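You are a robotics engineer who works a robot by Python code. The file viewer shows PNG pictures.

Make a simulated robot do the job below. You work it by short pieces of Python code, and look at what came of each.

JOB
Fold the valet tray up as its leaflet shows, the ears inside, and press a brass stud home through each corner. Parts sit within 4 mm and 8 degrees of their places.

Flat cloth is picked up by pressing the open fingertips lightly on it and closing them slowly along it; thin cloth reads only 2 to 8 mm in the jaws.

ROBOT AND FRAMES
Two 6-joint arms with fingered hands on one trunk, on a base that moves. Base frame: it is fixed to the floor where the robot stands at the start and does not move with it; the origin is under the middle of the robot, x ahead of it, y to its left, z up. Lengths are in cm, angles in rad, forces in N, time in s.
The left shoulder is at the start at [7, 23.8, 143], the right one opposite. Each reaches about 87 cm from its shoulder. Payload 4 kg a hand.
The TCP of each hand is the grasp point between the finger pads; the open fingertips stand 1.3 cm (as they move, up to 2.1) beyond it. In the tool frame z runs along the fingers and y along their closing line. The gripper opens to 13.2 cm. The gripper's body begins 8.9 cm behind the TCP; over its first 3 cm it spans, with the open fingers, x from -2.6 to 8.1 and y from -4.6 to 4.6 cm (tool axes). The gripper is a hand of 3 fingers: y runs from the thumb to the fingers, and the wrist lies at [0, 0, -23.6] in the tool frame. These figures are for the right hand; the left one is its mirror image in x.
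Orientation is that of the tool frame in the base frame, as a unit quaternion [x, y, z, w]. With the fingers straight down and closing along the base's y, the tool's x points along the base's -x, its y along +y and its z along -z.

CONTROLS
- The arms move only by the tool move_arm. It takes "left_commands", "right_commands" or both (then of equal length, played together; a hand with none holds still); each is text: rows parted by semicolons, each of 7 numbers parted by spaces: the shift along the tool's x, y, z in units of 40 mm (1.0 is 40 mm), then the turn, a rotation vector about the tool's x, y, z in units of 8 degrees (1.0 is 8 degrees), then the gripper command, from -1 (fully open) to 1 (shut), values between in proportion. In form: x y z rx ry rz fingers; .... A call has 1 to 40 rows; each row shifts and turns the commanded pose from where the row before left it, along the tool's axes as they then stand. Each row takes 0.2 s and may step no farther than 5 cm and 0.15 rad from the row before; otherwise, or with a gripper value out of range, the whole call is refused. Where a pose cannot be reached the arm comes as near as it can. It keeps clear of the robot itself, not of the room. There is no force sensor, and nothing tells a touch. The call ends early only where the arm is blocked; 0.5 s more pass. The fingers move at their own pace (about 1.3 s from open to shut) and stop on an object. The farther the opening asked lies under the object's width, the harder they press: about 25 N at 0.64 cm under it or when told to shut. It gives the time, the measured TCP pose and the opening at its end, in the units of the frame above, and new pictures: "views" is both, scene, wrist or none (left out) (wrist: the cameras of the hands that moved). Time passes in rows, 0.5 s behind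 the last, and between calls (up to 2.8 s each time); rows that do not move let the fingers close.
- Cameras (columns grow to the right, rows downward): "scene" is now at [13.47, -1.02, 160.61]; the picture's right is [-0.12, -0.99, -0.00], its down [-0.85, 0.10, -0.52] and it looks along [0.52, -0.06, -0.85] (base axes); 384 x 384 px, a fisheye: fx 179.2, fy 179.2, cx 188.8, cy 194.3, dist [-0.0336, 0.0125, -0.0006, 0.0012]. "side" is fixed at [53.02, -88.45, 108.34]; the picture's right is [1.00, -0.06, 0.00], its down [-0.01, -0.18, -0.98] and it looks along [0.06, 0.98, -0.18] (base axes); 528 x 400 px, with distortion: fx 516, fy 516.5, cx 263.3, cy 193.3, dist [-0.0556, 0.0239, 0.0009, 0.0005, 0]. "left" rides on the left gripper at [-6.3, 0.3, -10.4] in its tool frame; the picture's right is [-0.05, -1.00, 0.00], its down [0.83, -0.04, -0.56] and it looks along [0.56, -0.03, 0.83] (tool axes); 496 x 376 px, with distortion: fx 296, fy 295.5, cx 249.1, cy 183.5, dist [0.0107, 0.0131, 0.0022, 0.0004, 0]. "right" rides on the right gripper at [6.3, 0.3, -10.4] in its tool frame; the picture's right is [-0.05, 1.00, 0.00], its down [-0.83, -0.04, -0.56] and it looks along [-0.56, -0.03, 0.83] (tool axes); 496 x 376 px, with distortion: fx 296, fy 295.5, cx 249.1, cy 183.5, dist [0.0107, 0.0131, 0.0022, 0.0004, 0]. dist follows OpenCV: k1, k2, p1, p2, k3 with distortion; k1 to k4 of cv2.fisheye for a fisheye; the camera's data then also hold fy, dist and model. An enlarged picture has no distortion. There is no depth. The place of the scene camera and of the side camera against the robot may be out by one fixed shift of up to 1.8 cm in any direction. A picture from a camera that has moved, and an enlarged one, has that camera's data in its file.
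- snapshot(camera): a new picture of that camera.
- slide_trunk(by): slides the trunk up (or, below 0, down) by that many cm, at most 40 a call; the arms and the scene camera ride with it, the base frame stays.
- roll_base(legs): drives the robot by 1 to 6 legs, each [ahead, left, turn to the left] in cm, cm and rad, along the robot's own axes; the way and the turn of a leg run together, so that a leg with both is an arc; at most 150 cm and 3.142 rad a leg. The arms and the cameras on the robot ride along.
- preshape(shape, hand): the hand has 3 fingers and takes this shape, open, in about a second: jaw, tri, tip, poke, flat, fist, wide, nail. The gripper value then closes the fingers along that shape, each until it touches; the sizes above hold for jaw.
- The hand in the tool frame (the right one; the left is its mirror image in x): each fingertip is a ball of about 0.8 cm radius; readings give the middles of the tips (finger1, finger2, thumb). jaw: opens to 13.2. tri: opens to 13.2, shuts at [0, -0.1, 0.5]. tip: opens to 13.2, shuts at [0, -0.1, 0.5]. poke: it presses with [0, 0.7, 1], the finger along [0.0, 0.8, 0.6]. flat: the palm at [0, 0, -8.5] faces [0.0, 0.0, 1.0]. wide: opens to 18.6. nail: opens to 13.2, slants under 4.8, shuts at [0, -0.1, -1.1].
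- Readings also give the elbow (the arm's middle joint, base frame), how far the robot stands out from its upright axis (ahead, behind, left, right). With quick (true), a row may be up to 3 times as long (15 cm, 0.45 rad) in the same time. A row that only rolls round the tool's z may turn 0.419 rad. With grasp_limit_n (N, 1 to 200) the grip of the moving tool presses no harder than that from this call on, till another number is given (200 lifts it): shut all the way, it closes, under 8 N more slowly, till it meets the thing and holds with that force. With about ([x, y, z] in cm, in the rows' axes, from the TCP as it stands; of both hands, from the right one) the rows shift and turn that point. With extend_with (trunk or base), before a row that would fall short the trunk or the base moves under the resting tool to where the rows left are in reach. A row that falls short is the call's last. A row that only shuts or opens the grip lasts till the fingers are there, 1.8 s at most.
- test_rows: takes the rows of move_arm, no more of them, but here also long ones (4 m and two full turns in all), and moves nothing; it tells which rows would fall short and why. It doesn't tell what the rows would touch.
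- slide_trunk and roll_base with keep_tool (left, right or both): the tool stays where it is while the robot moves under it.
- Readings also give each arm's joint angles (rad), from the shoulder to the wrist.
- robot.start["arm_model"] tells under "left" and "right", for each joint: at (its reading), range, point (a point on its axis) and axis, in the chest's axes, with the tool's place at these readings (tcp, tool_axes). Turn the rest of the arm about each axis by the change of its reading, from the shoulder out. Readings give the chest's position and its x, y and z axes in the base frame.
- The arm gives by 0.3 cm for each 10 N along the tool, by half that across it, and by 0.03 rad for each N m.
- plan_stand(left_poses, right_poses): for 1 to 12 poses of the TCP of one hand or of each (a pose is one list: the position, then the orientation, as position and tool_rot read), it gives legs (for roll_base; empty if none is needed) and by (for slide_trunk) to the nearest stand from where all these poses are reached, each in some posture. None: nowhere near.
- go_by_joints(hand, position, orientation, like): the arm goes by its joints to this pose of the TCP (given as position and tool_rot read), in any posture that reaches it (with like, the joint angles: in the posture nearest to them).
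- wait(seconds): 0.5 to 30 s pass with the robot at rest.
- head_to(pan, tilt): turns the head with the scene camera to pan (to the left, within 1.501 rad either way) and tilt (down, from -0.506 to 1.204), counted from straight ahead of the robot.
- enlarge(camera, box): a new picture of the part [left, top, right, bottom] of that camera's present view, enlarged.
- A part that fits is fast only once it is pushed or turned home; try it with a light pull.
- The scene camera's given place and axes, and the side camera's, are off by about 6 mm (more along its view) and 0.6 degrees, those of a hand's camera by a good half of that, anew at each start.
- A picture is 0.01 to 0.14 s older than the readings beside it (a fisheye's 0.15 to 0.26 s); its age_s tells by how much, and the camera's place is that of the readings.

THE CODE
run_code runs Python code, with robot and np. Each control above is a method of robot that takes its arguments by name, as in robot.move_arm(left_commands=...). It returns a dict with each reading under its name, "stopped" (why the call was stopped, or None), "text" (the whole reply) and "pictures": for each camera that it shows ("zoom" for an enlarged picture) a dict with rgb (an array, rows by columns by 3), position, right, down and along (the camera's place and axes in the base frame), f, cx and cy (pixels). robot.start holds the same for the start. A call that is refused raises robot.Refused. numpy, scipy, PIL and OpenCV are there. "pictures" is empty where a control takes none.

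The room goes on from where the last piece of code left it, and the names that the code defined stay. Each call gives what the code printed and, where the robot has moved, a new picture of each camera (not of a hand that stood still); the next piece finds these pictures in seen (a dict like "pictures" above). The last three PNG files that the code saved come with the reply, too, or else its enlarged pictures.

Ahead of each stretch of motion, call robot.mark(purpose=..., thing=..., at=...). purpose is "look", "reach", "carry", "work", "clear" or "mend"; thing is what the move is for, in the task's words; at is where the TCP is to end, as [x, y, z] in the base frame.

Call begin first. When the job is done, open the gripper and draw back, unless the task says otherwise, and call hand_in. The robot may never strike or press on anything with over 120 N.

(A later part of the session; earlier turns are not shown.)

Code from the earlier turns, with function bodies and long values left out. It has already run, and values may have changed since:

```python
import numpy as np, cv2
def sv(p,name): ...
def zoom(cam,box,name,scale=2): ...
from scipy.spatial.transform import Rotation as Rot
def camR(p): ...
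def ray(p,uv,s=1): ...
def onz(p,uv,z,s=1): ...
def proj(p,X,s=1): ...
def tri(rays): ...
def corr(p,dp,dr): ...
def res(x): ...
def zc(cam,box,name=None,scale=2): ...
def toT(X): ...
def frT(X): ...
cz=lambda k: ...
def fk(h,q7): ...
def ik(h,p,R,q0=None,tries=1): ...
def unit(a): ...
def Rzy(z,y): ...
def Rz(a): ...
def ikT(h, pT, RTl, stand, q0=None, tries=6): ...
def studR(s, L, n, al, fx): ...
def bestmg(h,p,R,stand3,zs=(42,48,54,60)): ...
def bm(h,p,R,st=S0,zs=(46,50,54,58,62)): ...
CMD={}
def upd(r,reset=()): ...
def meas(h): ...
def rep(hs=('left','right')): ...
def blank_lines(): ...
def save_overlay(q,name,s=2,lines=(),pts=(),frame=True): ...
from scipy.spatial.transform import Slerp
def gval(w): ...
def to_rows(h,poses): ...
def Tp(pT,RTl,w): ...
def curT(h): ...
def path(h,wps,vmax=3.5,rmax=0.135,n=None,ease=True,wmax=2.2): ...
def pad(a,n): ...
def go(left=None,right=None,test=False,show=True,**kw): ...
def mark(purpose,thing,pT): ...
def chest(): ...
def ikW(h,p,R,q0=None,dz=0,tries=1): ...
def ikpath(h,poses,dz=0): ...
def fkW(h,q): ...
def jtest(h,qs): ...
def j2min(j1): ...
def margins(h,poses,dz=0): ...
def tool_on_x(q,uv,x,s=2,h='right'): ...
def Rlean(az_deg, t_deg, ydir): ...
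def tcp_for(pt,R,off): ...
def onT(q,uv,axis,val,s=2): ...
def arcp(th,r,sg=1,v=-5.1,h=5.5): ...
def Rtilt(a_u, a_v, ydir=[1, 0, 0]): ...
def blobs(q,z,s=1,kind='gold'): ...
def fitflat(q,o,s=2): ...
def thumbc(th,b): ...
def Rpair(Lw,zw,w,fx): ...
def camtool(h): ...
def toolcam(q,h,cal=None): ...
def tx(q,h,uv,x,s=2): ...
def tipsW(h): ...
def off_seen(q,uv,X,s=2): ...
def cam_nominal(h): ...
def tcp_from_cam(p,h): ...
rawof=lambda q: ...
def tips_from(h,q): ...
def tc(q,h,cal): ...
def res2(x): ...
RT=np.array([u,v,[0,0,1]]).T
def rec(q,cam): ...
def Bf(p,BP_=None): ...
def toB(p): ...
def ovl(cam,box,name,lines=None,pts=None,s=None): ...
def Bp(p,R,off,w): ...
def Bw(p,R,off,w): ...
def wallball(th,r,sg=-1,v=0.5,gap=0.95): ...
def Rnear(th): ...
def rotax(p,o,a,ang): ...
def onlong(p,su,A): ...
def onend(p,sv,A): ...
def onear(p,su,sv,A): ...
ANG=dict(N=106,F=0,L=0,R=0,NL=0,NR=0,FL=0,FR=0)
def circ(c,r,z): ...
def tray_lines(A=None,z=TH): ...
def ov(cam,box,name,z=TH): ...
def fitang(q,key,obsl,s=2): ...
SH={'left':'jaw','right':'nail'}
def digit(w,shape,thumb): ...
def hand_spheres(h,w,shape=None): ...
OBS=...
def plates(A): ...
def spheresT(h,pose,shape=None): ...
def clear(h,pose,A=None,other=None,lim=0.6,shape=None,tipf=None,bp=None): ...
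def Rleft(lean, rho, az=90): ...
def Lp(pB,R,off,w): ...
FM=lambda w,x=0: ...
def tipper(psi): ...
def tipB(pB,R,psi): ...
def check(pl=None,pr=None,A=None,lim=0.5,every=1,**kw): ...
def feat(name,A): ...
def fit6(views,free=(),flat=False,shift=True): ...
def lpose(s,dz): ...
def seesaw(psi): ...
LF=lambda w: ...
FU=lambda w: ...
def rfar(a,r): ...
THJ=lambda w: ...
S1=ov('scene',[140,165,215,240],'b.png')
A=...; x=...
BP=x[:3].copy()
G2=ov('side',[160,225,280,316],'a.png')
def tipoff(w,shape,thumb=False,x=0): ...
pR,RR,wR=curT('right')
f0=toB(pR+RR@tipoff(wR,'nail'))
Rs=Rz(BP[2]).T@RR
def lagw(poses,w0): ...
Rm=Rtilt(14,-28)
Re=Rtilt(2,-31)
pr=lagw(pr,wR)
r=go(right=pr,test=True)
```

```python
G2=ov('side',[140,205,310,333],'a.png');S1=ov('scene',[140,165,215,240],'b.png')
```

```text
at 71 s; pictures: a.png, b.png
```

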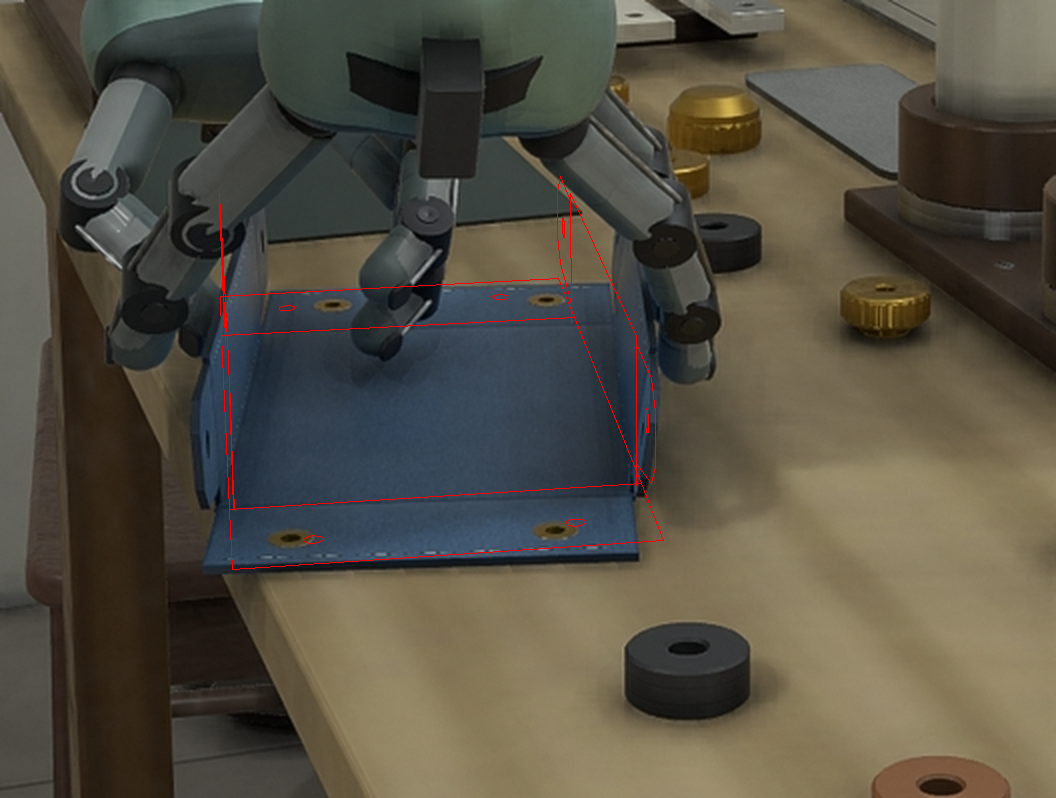

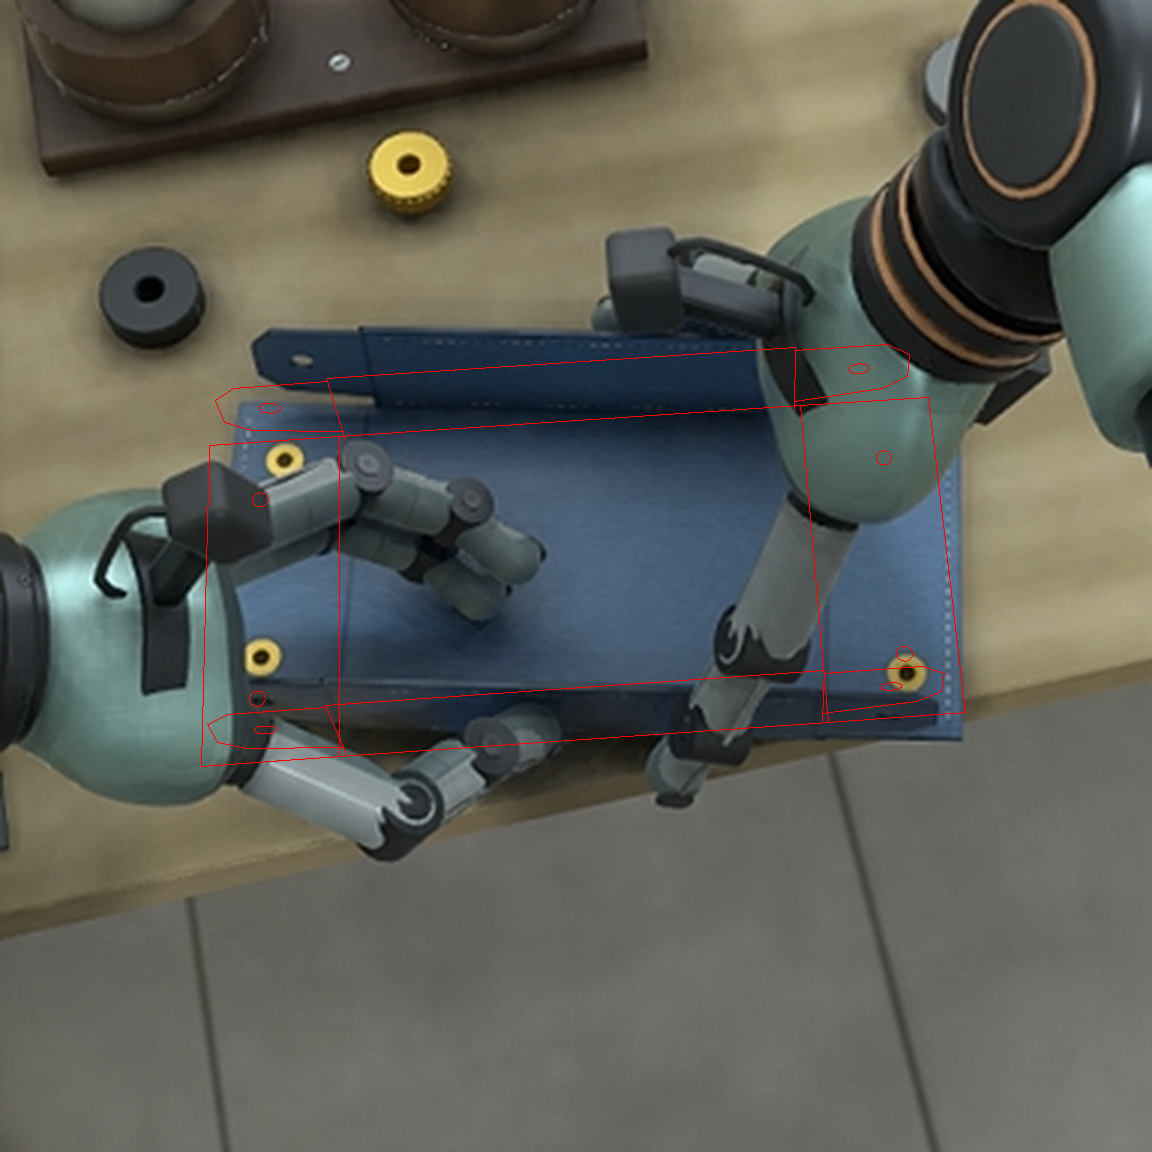

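```python
ANG.update(N=85,F=82)
A,R,t,x=fit6([(G2,2,dict(gNR=(291,539),gFR=(555,531),gNL=(332,305),gFL=(547,299),eNR=(203,566),eFR=(639,553),eFL=(611,283),hNR=(208,438)),.02),
(S1,3,dict(gFL=(284,459),gNL=(261,657),gNR=(906,673),hFL=(302,361),eFL=(239,403),eNR=(963,738),lFL=(361,329)),.15)],('N','F'),flat=True)
BP=x[:3].copy();ANG.update(N=A['N'],F=A['F'])
upd(robot.preshape(shape='jaw',hand='right'));SH['right']='jaw';rep()
pR,RR,_=curT('right');pL,RL,wL=curT('left')
print(toB(pR),toB(toT(tipsW('right'))),toB(toT(tipsW('left'))))
```

```text
t [-2.27  2.8   0.  ] yaw -16.39 tilts  {'N': 87.0, 'F': 81.0} shifts [ 0.    0.    0.01 -0.12 -0.13  0.05] max px 3.3
left T [-5.61  6.1   2.79] err [-0.29 -0.03  0.13] rot err deg [-0.13 -0.04  0.04] w 3.47 tips [[-1.19, 2.48, 0.52], [1.25, 2.4, 0.49], [0.0, -2.66, 0.35]] q [0.133, -0.126, 0.0, 1.173, 0.89, -1.403, -0.209]
right T [-3.32  0.33  3.65] err [ 0.01 -0.02  0.14] rot err deg [-0.45  0.51  0.13] w 13.17 tips [[1.15, 7.55, 0.51], [-1.22, 7.58, 0.37], [-0.01, -7.58, 0.43]] q [0.082, -0.11, 0.0, 1.51, 0.419, -1.525, 0.199]
t 72.0 chest [2.13, -8.19, 135.95] base [1.97, -8.2, 0.303]
[-0.32 -2.65  3.51] [[ 7.07 -0.64  3.47]
 [ 7.27 -2.75  2.39]
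 [-7.88 -3.23  3.59]] [[-1.46  1.84  3.51]
 [-1.89  3.12  1.48]
 [-6.62  1.23  2.6 ]]
at 72 s; pictures: scene, side
```

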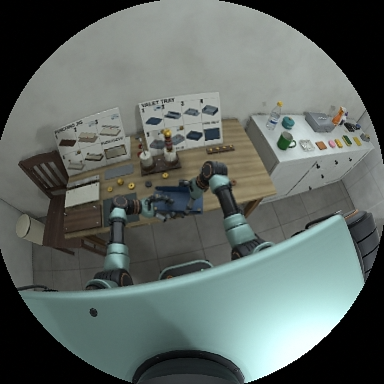

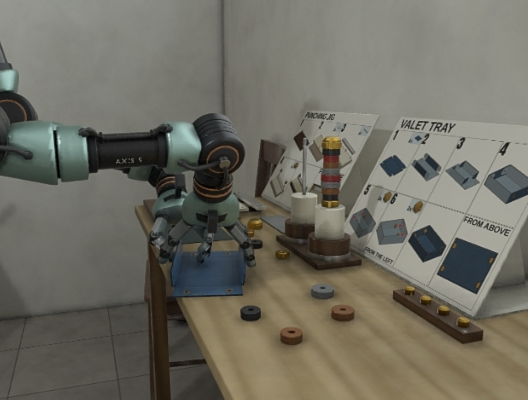

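```python
def Rsq(w,lean,fx=-1,side=-1,pitch=0):
    t=np.radians(lean);return Rpair([np.cos(pitch),0,np.sin(pitch)],[0,-side*np.sin(t),-np.cos(t)],w,fx)
def sqpose(thF,thN,r,lean,v=-2.6,gap=0.93,dw=0):
    a=np.array(wallball(thF,r,1,v,gap));b=np.array(wallball(thN,r,-1,v,gap+0.05));d=a-b;w=np.sqrt(d@d-1.44)-1.65+dw
    R,off=Rsq(w,lean,pitch=np.arctan2(d[2],d[0]));return Bp((a+b)/2,R,off,w)
BPa=BP.copy();BP=np.array([BPa[0]-0.1,BPa[1],np.radians(-15)])
tgt=sqpose(90,90,2.95,34,v=-3.1);print(tgt[2])
pr=path('right',[(toT(tgt[0]),RT.T@tgt[1],tgt[2])],n=4);BP=BPa
Rear=Rsq(12.5,50,fx=1,side=1)[0]
pl=[Tp(pL,RL,wL)]*2+[Tp(pL+[-0.7,0.2,0.5],RL,wL),Tp(pL+[-0.9,0.6,2.0],RL,wL)]
save=CMD['left'];CMD['left']=list(pl[-1])
pl+=path('left',[(pL+[-0.9,2.0,4.2],RL,4.5),([-6.3,12,8.8],Rear,10),([-6.3,16,9],Rear,13.2)],vmax=2.5);CMD['left']=save
check(pl,pr,ANG,lim=.4)
r=go(left=pl,right=pr,test=True)
```

```text
11.20410829268215
0 left {'base': (0.24, 'f+ nail'), 'wallN': (-0.28, 'th tip')}
0 right {'wallF': (-0.47, 'f- mid'), 'wallN': (0.31, 'th dip')}
1 left {'base': (0.24, 'f+ nail'), 'wallN': (-0.28, 'th tip')}
1 right {'wallF': (-0.56, 'f- dip'), 'wallN': (-0.03, 'th dip')}
2 right {'wallF': (-0.78, 'f+ tip'), 'wallN': (-0.29, 'th dip')}
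3 right {'wallF': (-0.7, 'f- dist'), 'wallN': (-0.41, 'th dip')}
4 right {'wallF': (-0.7, 'f- dist'), 'wallN': (-0.41, 'th dip')}
5 right {'wallF': (-0.7, 'f- dist'), 'wallN': (-0.41, 'th dip')}
6 right {'wallF': (-0.7, 'f- dist'), 'wallN': (-0.41, 'th dip')}
7 right {'wallF': (-0.7, 'f- dist'), 'wallN': (-0.41, 'th dip')}
8 right {'wallF': (-0.7, 'f- dist'), 'wallN': (-0.41, 'th dip')}
9 right {'wallF': (-0.7, 'f- dist'), 'wallN': (-0.41, 'th dip')}
10 right {'wallF': (-0.7, 'f- dist'), 'wallN': (-0.41, 'th dip')}
11 right {'wallF': (-0.7, 'f- dist'), 'wallN': (-0.41, 'th dip')}
L {'err': np.float64(0.0), 'j2': np.float64(0.029), 'lim': [1.2, 0.28, 0.96, 1.92, 0.41, 2.78], 'step': np.float64(0.08), 'qend': [0.05, 0.07, 1.56, 0.94, -1.6, -0.06]}
R {'err': np.float64(0.0), 'j2': np.float64(0.047), 'lim': [1.19, 0.3, 0.97, 2.37, 0.51, 2.82], 'step': np.float64(0.03), 'qend': [0.03, -0.08, 1.54, 0.49, -1.43, 0.13]}
12 rows: every row is in reach
left fingertips at the last pose, as now bent (base frame): [[42.8, 11.7, 87.9], [42.5, 13.2, 86.1], [37.6, 11.2, 86.7]]
right fingertips at the last pose, as now bent (base frame): [[55.4, 0.3, 82.5], [55.8, -1.8, 81.2], [40.7, -2.7, 81.2]]
at 72 s; pictures: scene, side
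```

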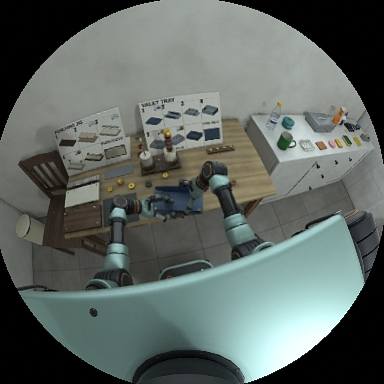

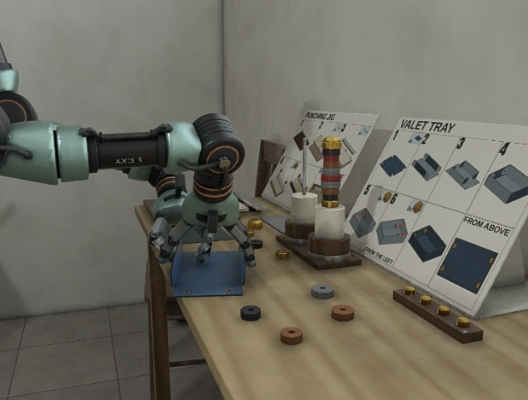

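```python
mark('clear','long walls of the valet tray',toT(pl[-1][0]));go(left=pl,right=pr)
BPk=np.array([-6.2,5.0,np.radians(-1.7)]);BPa2=np.array([BPa[0]-0.1,BPa[1],np.radians(-15)])
pr=[]
for s,th in[(0,94),(0.05,98),(.18,100),(.36,101),(.56,102),(.76,103),(.92,104),(1,105)]:
    BP=BPa2+(BPk-BPa2)*s;pr.append(sqpose(th,th,3.0,34+2*s,v=-3.1))
print([round(p[2],2) for p in pr],margins('right',pr))
r=go(right=pr,test=True)
if 'fall short' not in r['text']:
    mark('carry','valet tray',toT(pr[-1][0]));go(right=pr)
ANG.update(N=105,F=105)
```

```text
left T [-6.71 15.96  9.11] err [-0.41 -0.04  0.11] rot err deg [-0.21  0.09  0.07] w 12.62 tips [[-1.22, 7.27, 0.57], [1.19, 7.32, 0.56], [0.05, -7.36, 0.46]] q [0.028, 0.065, 0.0, 1.587, 0.939, -1.6, -0.052]
right T [-3.17  0.02  3.87] err [-0.   -0.02  0.08] rot err deg [-0.55  0.36  0.57] w 7.89 tips [[1.12, 4.74, 0.49], [-1.21, 4.88, 0.53], [0.03, -4.83, 0.29]] q [0.03, -0.086, 0.0, 1.562, 0.482, -1.447, 0.136]
t 74.9 chest [2.08, -8.15, 135.95] base [1.97, -8.2, 0.303]
[np.float64(10.78), np.float64(10.35), np.float64(10.13), np.float64(10.02), np.float64(9.91), np.float64(9.8), np.float64(9.69), np.float64(9.58)] {'err': np.float64(0.0), 'j2': np.float64(0.041), 'lim': [1.18, 0.29, 0.97, 2.34, 0.46, 2.87], 'step': np.float64(0.04), 'qend': [0.03, -0.11, 1.53, 0.52, -1.54, -0.08]}
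8 rows: every row is in reach
right fingertips at the last pose, as now bent (base frame): [[48.4, 1.9, 82.6], [49.3, 0.2, 81.3], [39.9, -2.4, 81.5]]
right T [-6.41  2.03  4.15] err [-0.07 -0.08  0.16] rot err deg [-0.43  0.32  0.43] w 5.77 tips [[1.22, 3.67, 0.71], [-1.23, 4.38, 0.73], [-0.11, -3.45, 0.48]] q [0.028, -0.115, 0.0, 1.553, 0.506, -1.566, -0.075]
t 77.0 chest [2.09, -8.15, 135.96] base [1.97, -8.2, 0.303]
at 77 s; pictures: scene, right, left, side
```

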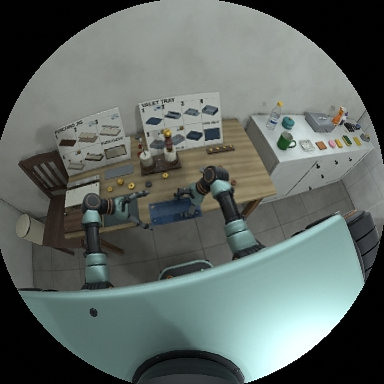

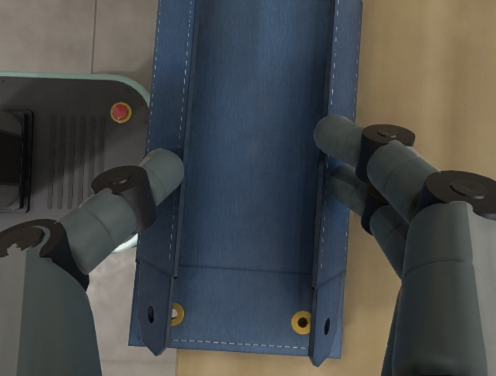

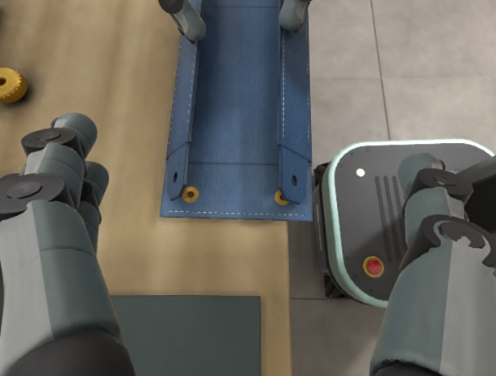

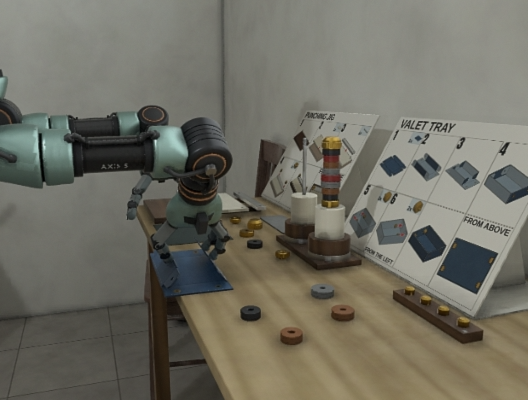

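```python
G2=ov('side',[110,205,280,333],'a.png');S1=ov('scene',[135,170,210,245],'b.png');H1=ov('left',[60,0,440,286],'c.png')
```

```text
at 77 s; pictures: a.png, b.png, c.png
```

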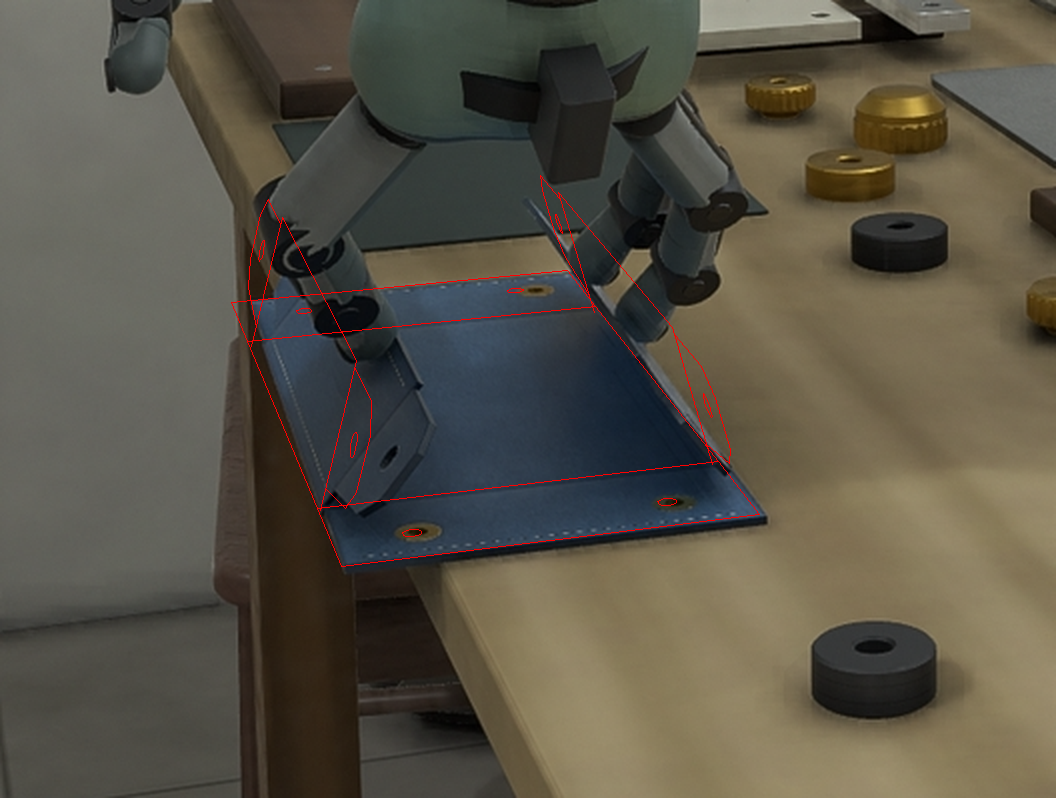

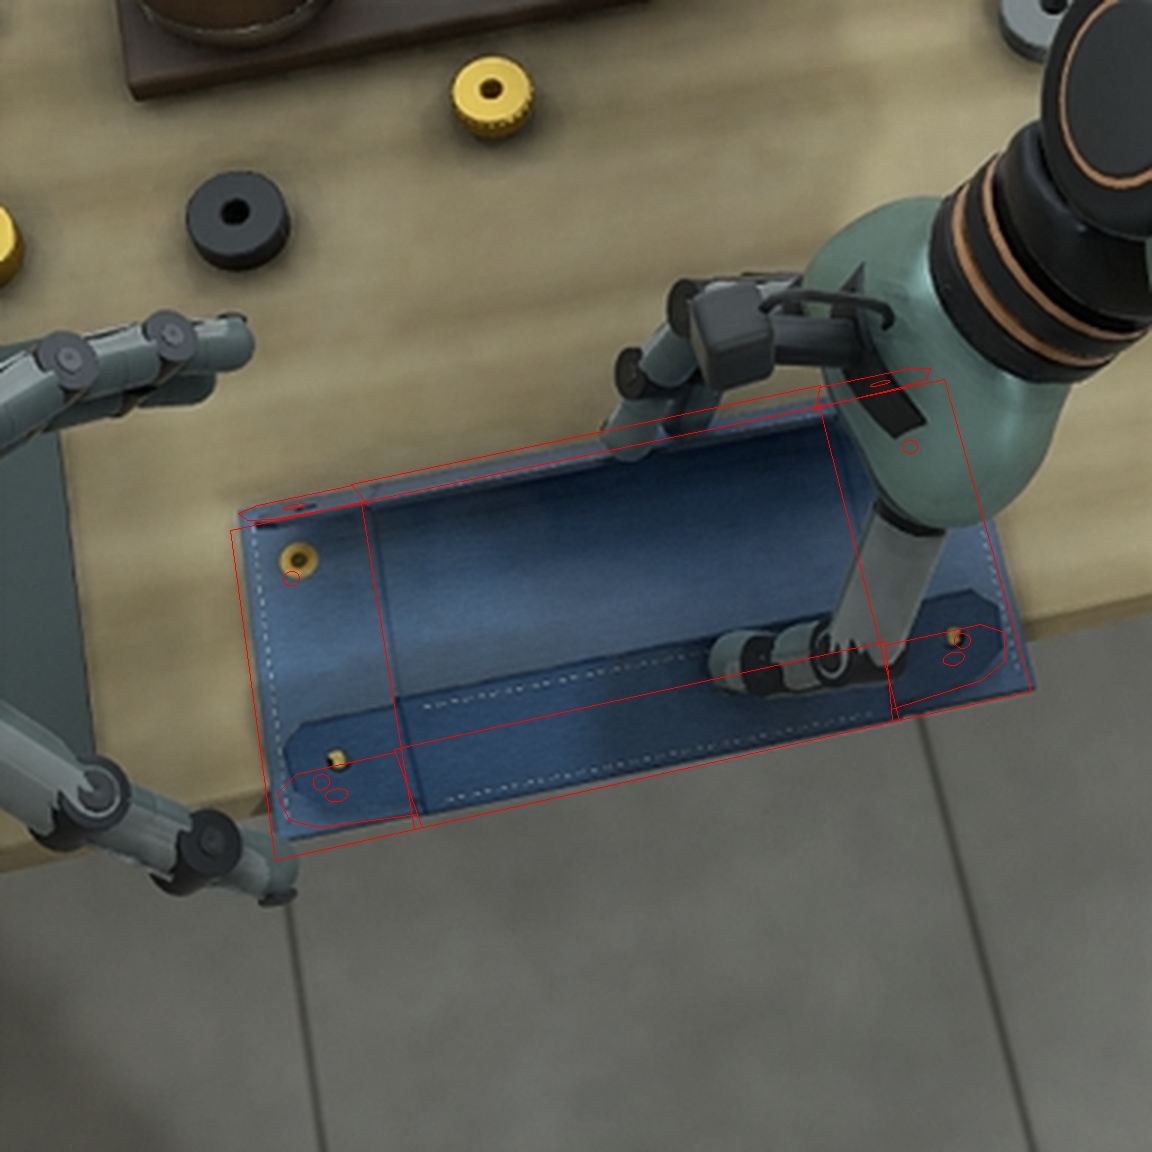

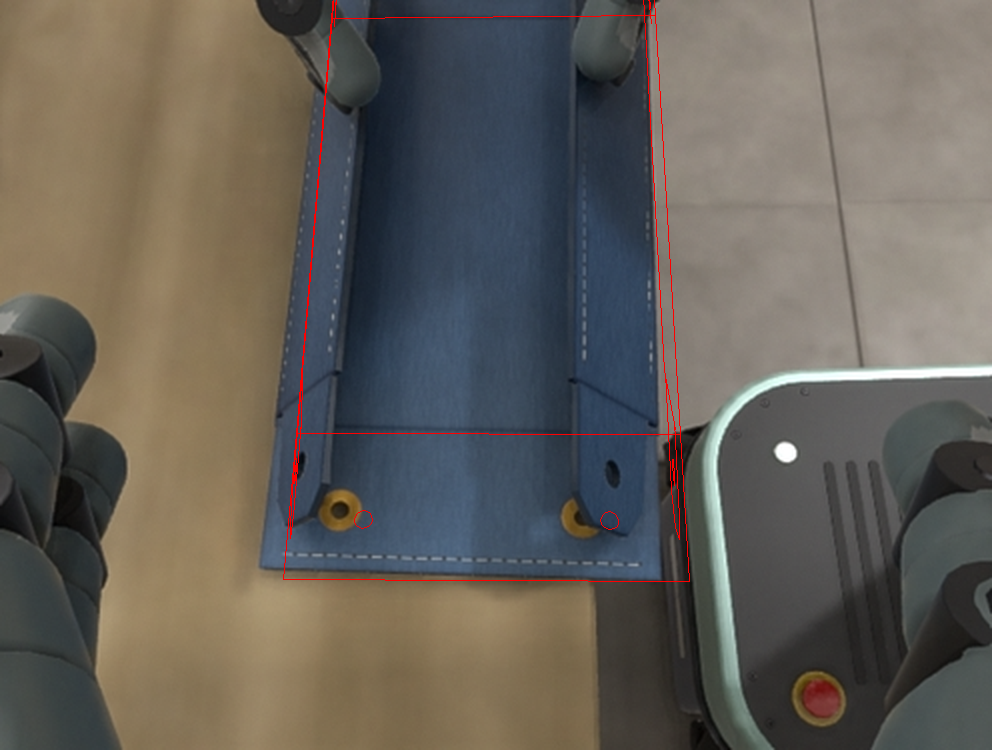

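```python
ANG.update(N=133,F=125)
A,R,t,x=fit6([(G2,2,dict(gNR=(418,532),gFR=(673,502),gFL=(535,290),eNR=(343,566),eFR=(767,517),lNR=(421,387),hNRo=(389,457)),.02),
(H1,2,dict(gFL=(340,510),eFL=(261,567),eNL=(660,580),lFL=(341,372),lNL=(571,379),hNLo=(613,473),hFLo=(299,464),bFL=(277,428)),.15),
(S1,3,dict(gFL=(298,559),eFL=(239,511),eNR=(1034,688),lNL=(395,697),hNLo=(339,760),hNRo=(955,636),eNL=(283,840)),.15)],('N','F'),flat=True)
BP=x[:3].copy();ANG.update(N=A['N'],F=A['F'])
print(toB(toT(tipsW('right'))))
G2=ov('side',[140,235,250,318],'a.png');H1=ov('left',[140,100,330,244],'b.png');H2=ov('right',[100,150,400,376],'c.png')
```

```text
t [-5.87  4.81  0.  ] yaw -2.93 tilts  {'N': 128.4, 'F': 125.7} shifts [-0.    0.    0.    0.13 -0.03 -0.13 -0.04 -0.09  0.  ] max px 4.8
[[ 3.06 -0.98  4.48]
 [ 4.08 -2.86  3.09]
 [-3.82 -3.01  3.5 ]]
at 77 s; pictures: a.png, b.png, c.png
```

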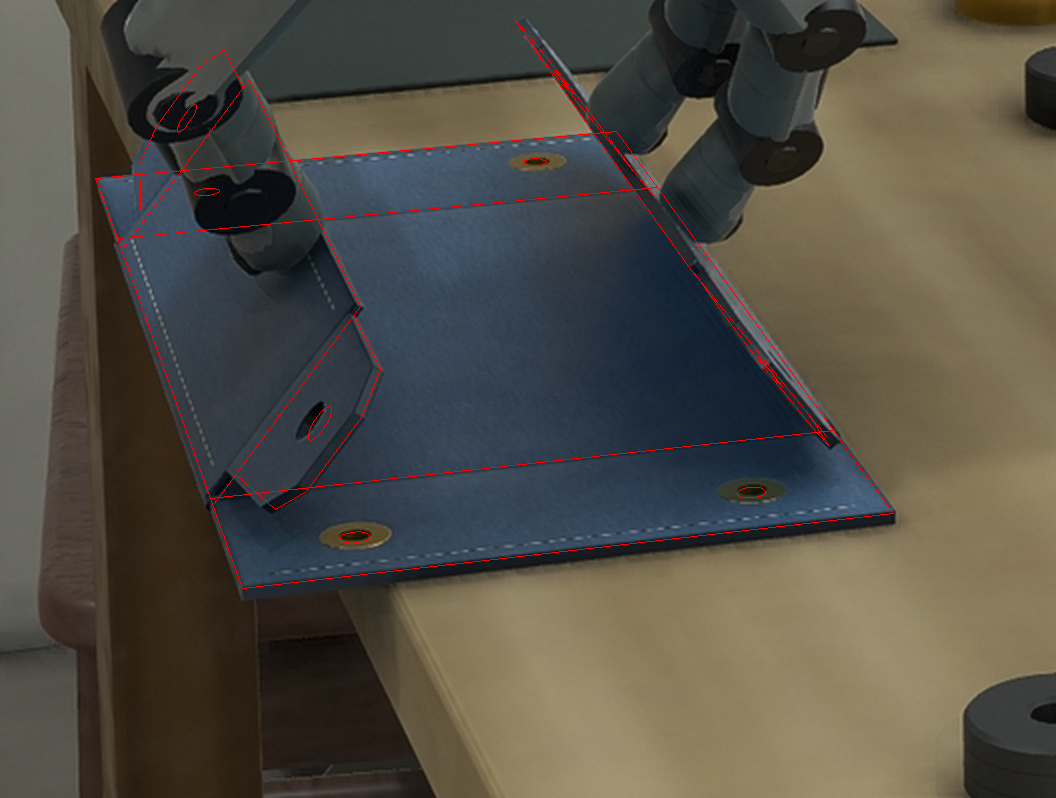

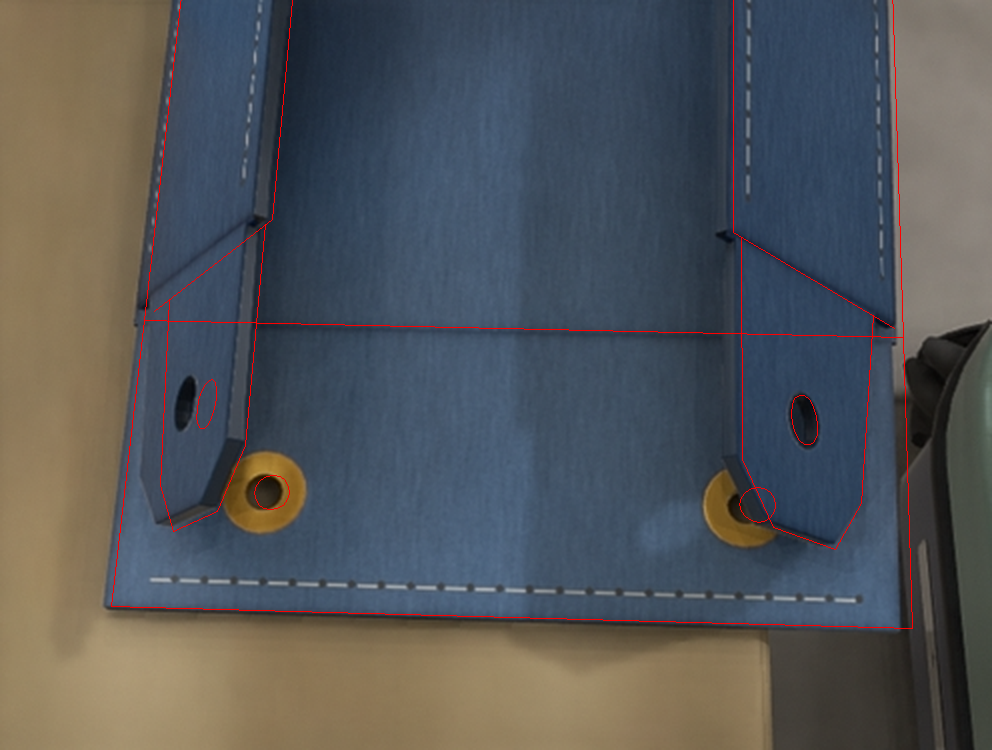

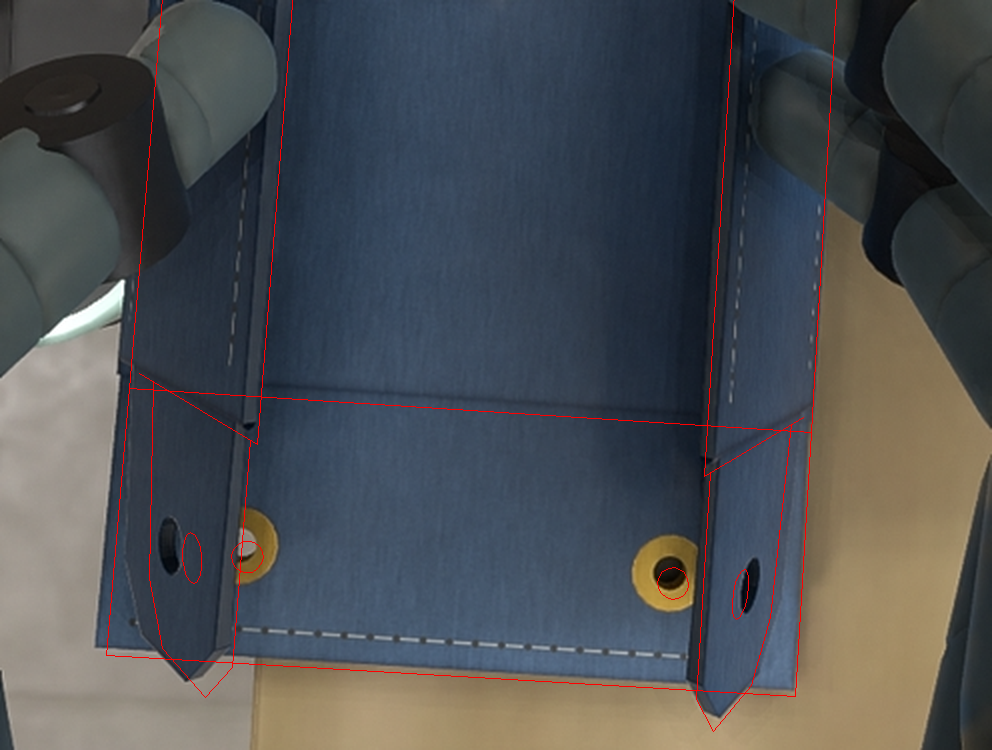

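```python
pR,RR,wR=curT('right');Q=Rot.from_rotvec(Rz(BP[2])@[0,np.radians(0.9),0]).as_matrix()
pr=[Tp(pR+[0.1*s,0,-0.52*s],Slerp([0,1],Rot.from_matrix([RR,Q@RR]))(s).as_matrix(),wR) for s in(.4,.8,1)]
mark('work','long walls of the valet tray',toT(pr[-1][0]));go(right=pr)
```

```text
right T [-6.2   2.02  3.82] err [ 0.04 -0.1   0.35] rot err deg [-0.54  0.1   0.49] w 5.75 tips [[1.16, 3.79, 0.57], [-1.15, 4.12, 0.44], [-0.04, -3.55, 0.35]] q [0.044, -0.112, 0.0, 1.524, 0.51, -1.567, -0.073]
t 78.1 chest [2.0, -8.01, 135.91] base [1.97, -8.2, 0.303]
at 78 s; pictures: scene, side
```

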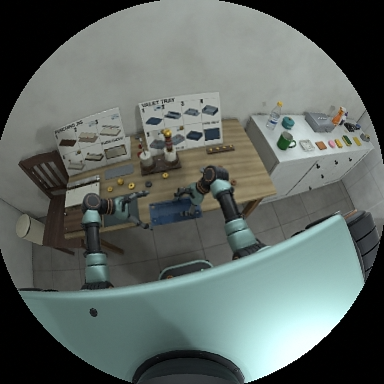

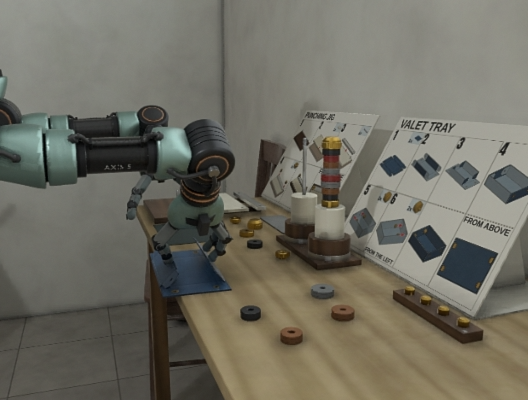

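```python
ANG.update(N=135,F=135)
G2=ov('side',[140,235,250,318],'a.png');H1=ov('left',[140,100,330,244],'b.png')
```

```text
at 78 s; pictures: a.png, b.png
```

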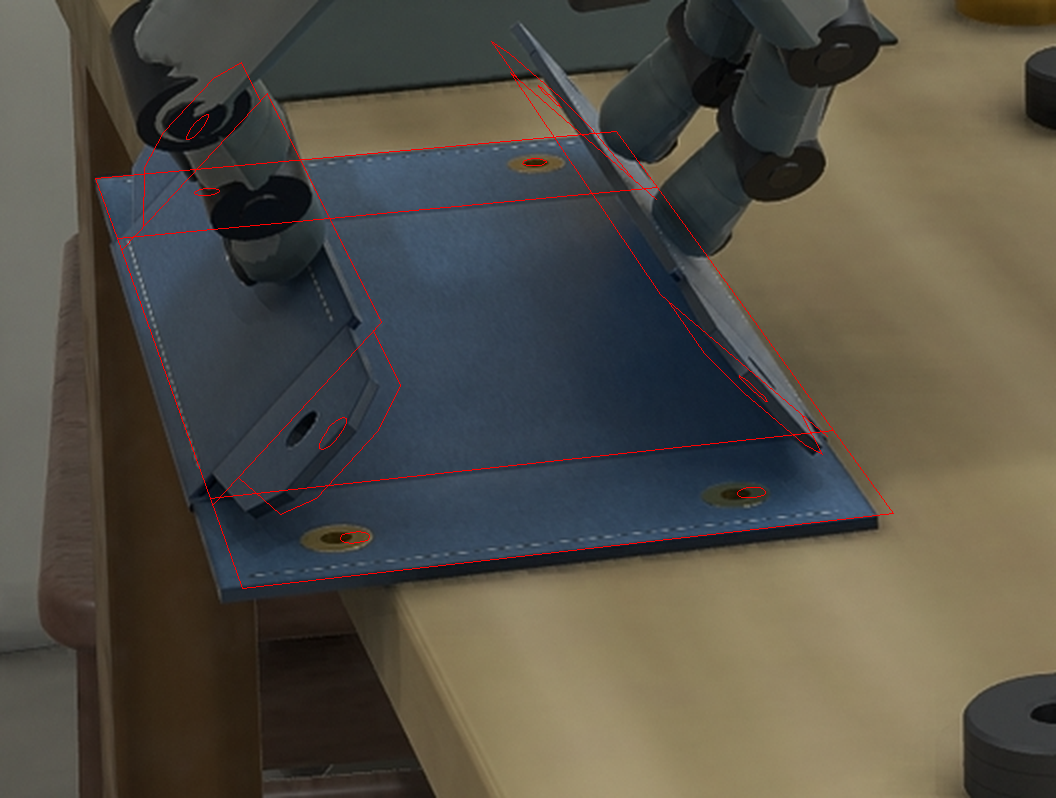

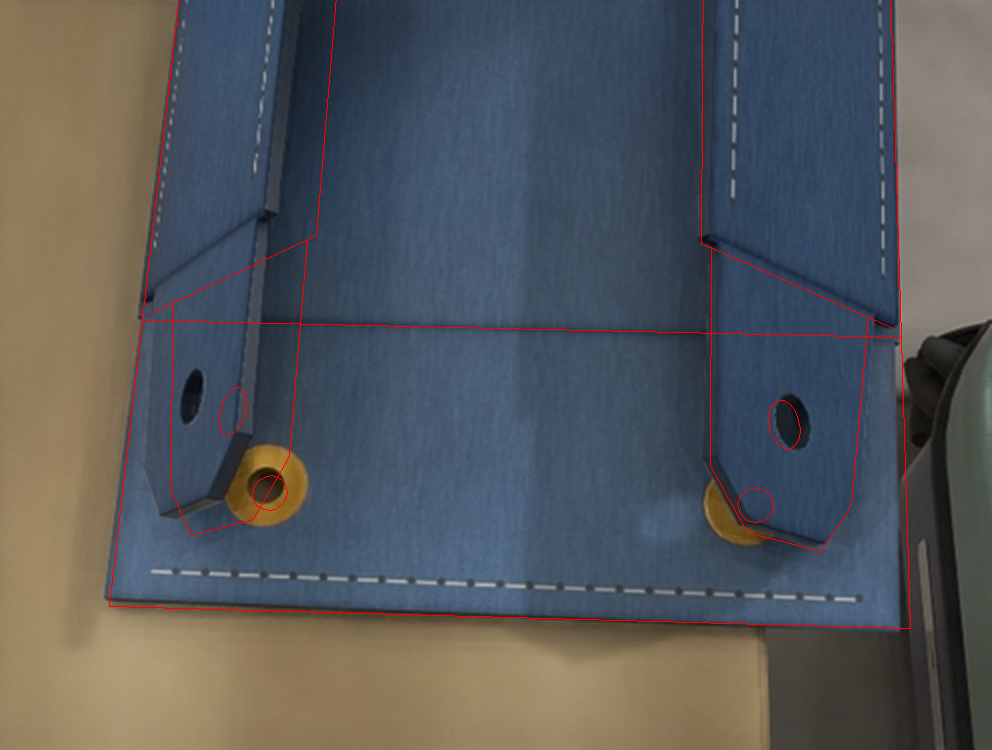

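```python
A,R,t,x=fit6([(G2,2,dict(gNR=(336,538),gFR=(735,494),gFL=(535,163),eNR=(221,589),eFR=(877,515),lNR=(358,322),hNRo=(302,428),lFR=(673,276),eNL=(97,180)),.02),
(H1,2,dict(gFL=(266,485),eFL=(106,598),eNL=(906,628),lFL=(277,211),lNL=(702,241),hNLo=(792,421),hFLo=(192,396)),.15)],('N','F'),flat=True)
BP=x[:3].copy();ANG.update(N=A['N'],F=A['F']);print(toB(toT(tipsW('right'))))
```

```text
t [-6.04  4.78  0.  ] yaw -3.77 tilts  {'N': 134.1, 'F': 127.0} shifts [-0.    0.    0.    0.08 -0.04 -0.03] max px 4.9
[[ 3.6  -1.01  4.19]
 [ 4.23 -2.9   2.98]
 [-3.51 -3.06  3.36]]
at 78 s; pictures: none, as the robot has not moved
```

```python
pR,RR,wR=curT('right');piv=Bf([-3.5,-3.05,3.1])
pr=[]
for s in(.4,.8,1):
    Q=Rot.from_rotvec(Rz(BP[2])@[0,np.radians(5.5*s),0]).as_matrix();pr.append(Tp(Q@(pR-piv)+piv+[0,0,0.05*s],Q@RR,wR))
mark('work','far long wall of the valet tray',toT(pr[-1][0]));go(right=pr)
```

```text
right T [-6.04  2.09  3.67] err [ 0.19 -0.02  0.49] rot err deg [-0.55 -0.45  0.25] w 5.98 tips [[1.16, 3.79, 0.57], [-1.22, 4.24, 0.52], [0.0, -3.71, 0.35]] q [0.096, -0.101, 0.0, 1.454, 0.529, -1.613, -0.024]
t 79.0 chest [2.02, -7.98, 135.91] base [1.97, -8.2, 0.303]
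at 79 s; pictures: scene, right, side
```

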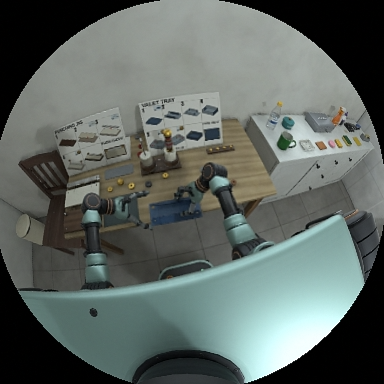

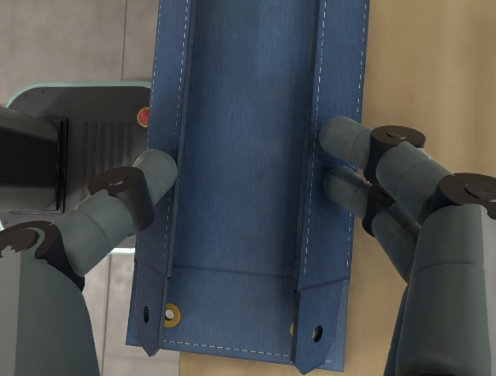

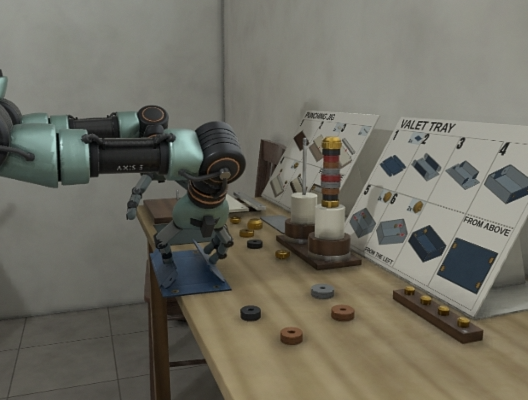

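```python
ANG.update(N=135,F=135)
G2=ov('side',[140,235,250,318],'a.png');H1=ov('left',[140,100,330,244],'b.png')
```

```text
at 79 s; pictures: a.png, b.png
```

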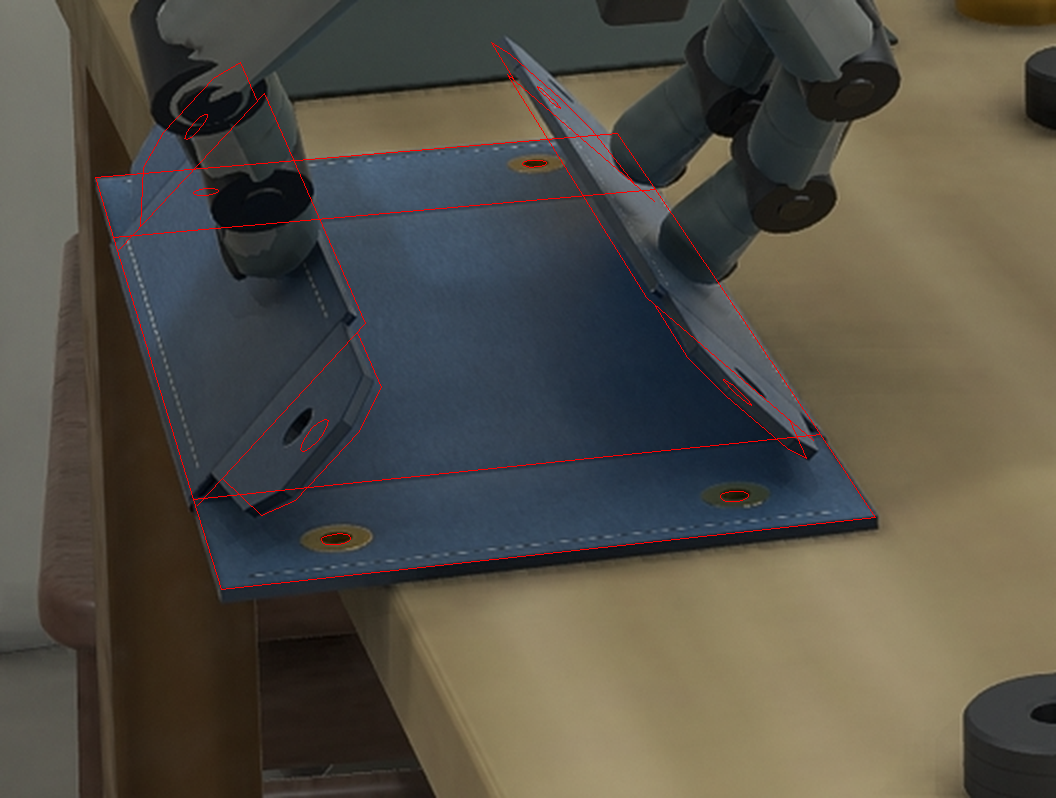

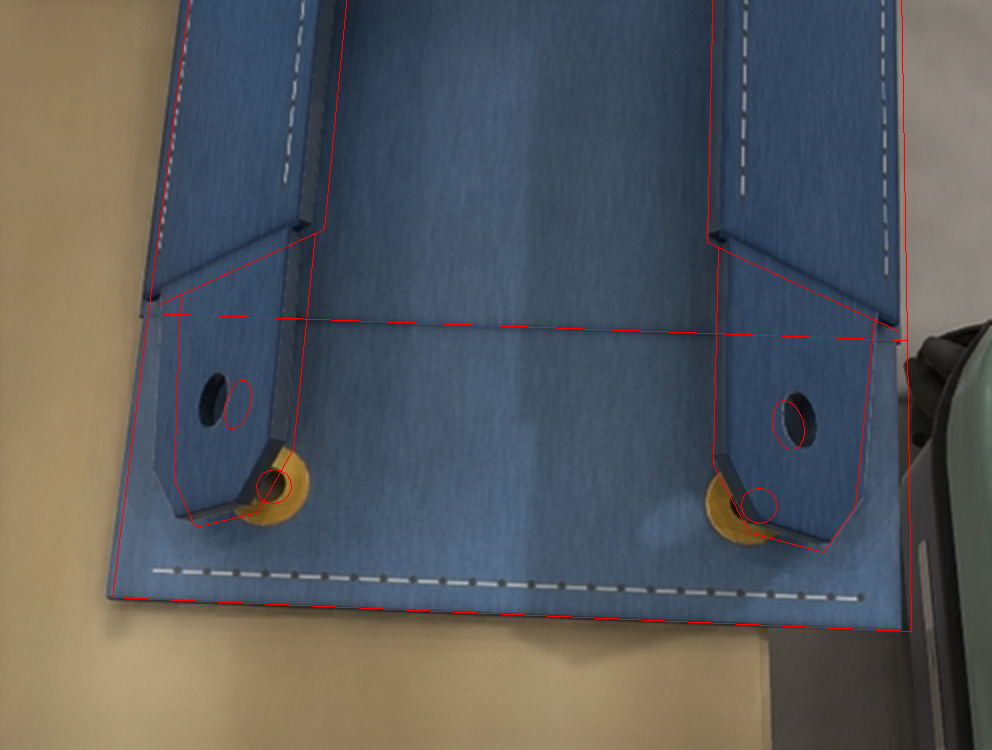

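```python
import inspect
names=['zc','ov','ovl','fit6','Bf','toB','onlong','onend','onear','tipsW','meas','curT','upd','rep','Tp','Bp','Bw','Lp','tcp_for','path','go','lagw','mark','margins','clear','check','digit','tipoff','hand_spheres','Rzy','Rz','Rtilt','Rleft','Rlean','Rpair','Rsq','sqpose','studR','wallball','THJ','LF']
print(ANG,BP,OBS)
print(curT('right'),curT('left'))
```

```text
{'N': 135, 'F': 135, 'L': 0, 'R': 0, 'NL': 0, 'NR': 0, 'FL': 0, 'FR': 0} [-6.04  4.78 -0.07] [('nut', (13.07, 5.36), 1.5, 1.55), ('blkL', (10.64, 14.6), 1.55, 1.25), ('grey', (11.67, -14.17), 1.8, 1.2), ('blkR', (-1.74, -17.96), 1.45, 1.2), ('brn1', (10.55, -22.69), 1.65, 1.2), ('brn2', (0.81, -26.55), 1.5, 1.2), ('sp1', (20.75, 0.64), 1.9, 23.7), ('iv1', (20.75, 0.64), 2.8, 10.5), ('ring1', (20.75, 0.64), 4, 5), ('rod', (21, 12.74), 0.6, 22.5), ('iv2', (21, 12.74), 2.8, 10.5), ('ring2', (21, 12.74), 4, 5), ('g1', (10.2, 22.5), 1.6, 1.3), ('g2', (13, 28), 1.8, 2.2)]
(array([-6.22,  2.11,  3.18]), array([[-0.02,  1.  , -0.07],
       [ 0.8 ,  0.06,  0.59],
       [ 0.6 , -0.05, -0.8 ]]), np.float64(9.578068538490148)) (array([-6.3, 16. ,  9. ]), array([[ 0.08,  1.  , -0.  ],
       [ 0.64, -0.05, -0.77],
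       [-0.76,  0.06, -0.64]]), 13.2)
at 79 s; pictures: none, as the robot has not moved
```

```python
ANG.update(N=133,F=133)
q1=ov('side',[140,235,250,318],'a.png'); q2=ov('left',[140,100,330,244],'b.png'); q3=zc('side',[60,150,330,355],'c.png')
```

```text
at 79 s; pictures: a.png, b.png, c.png
```

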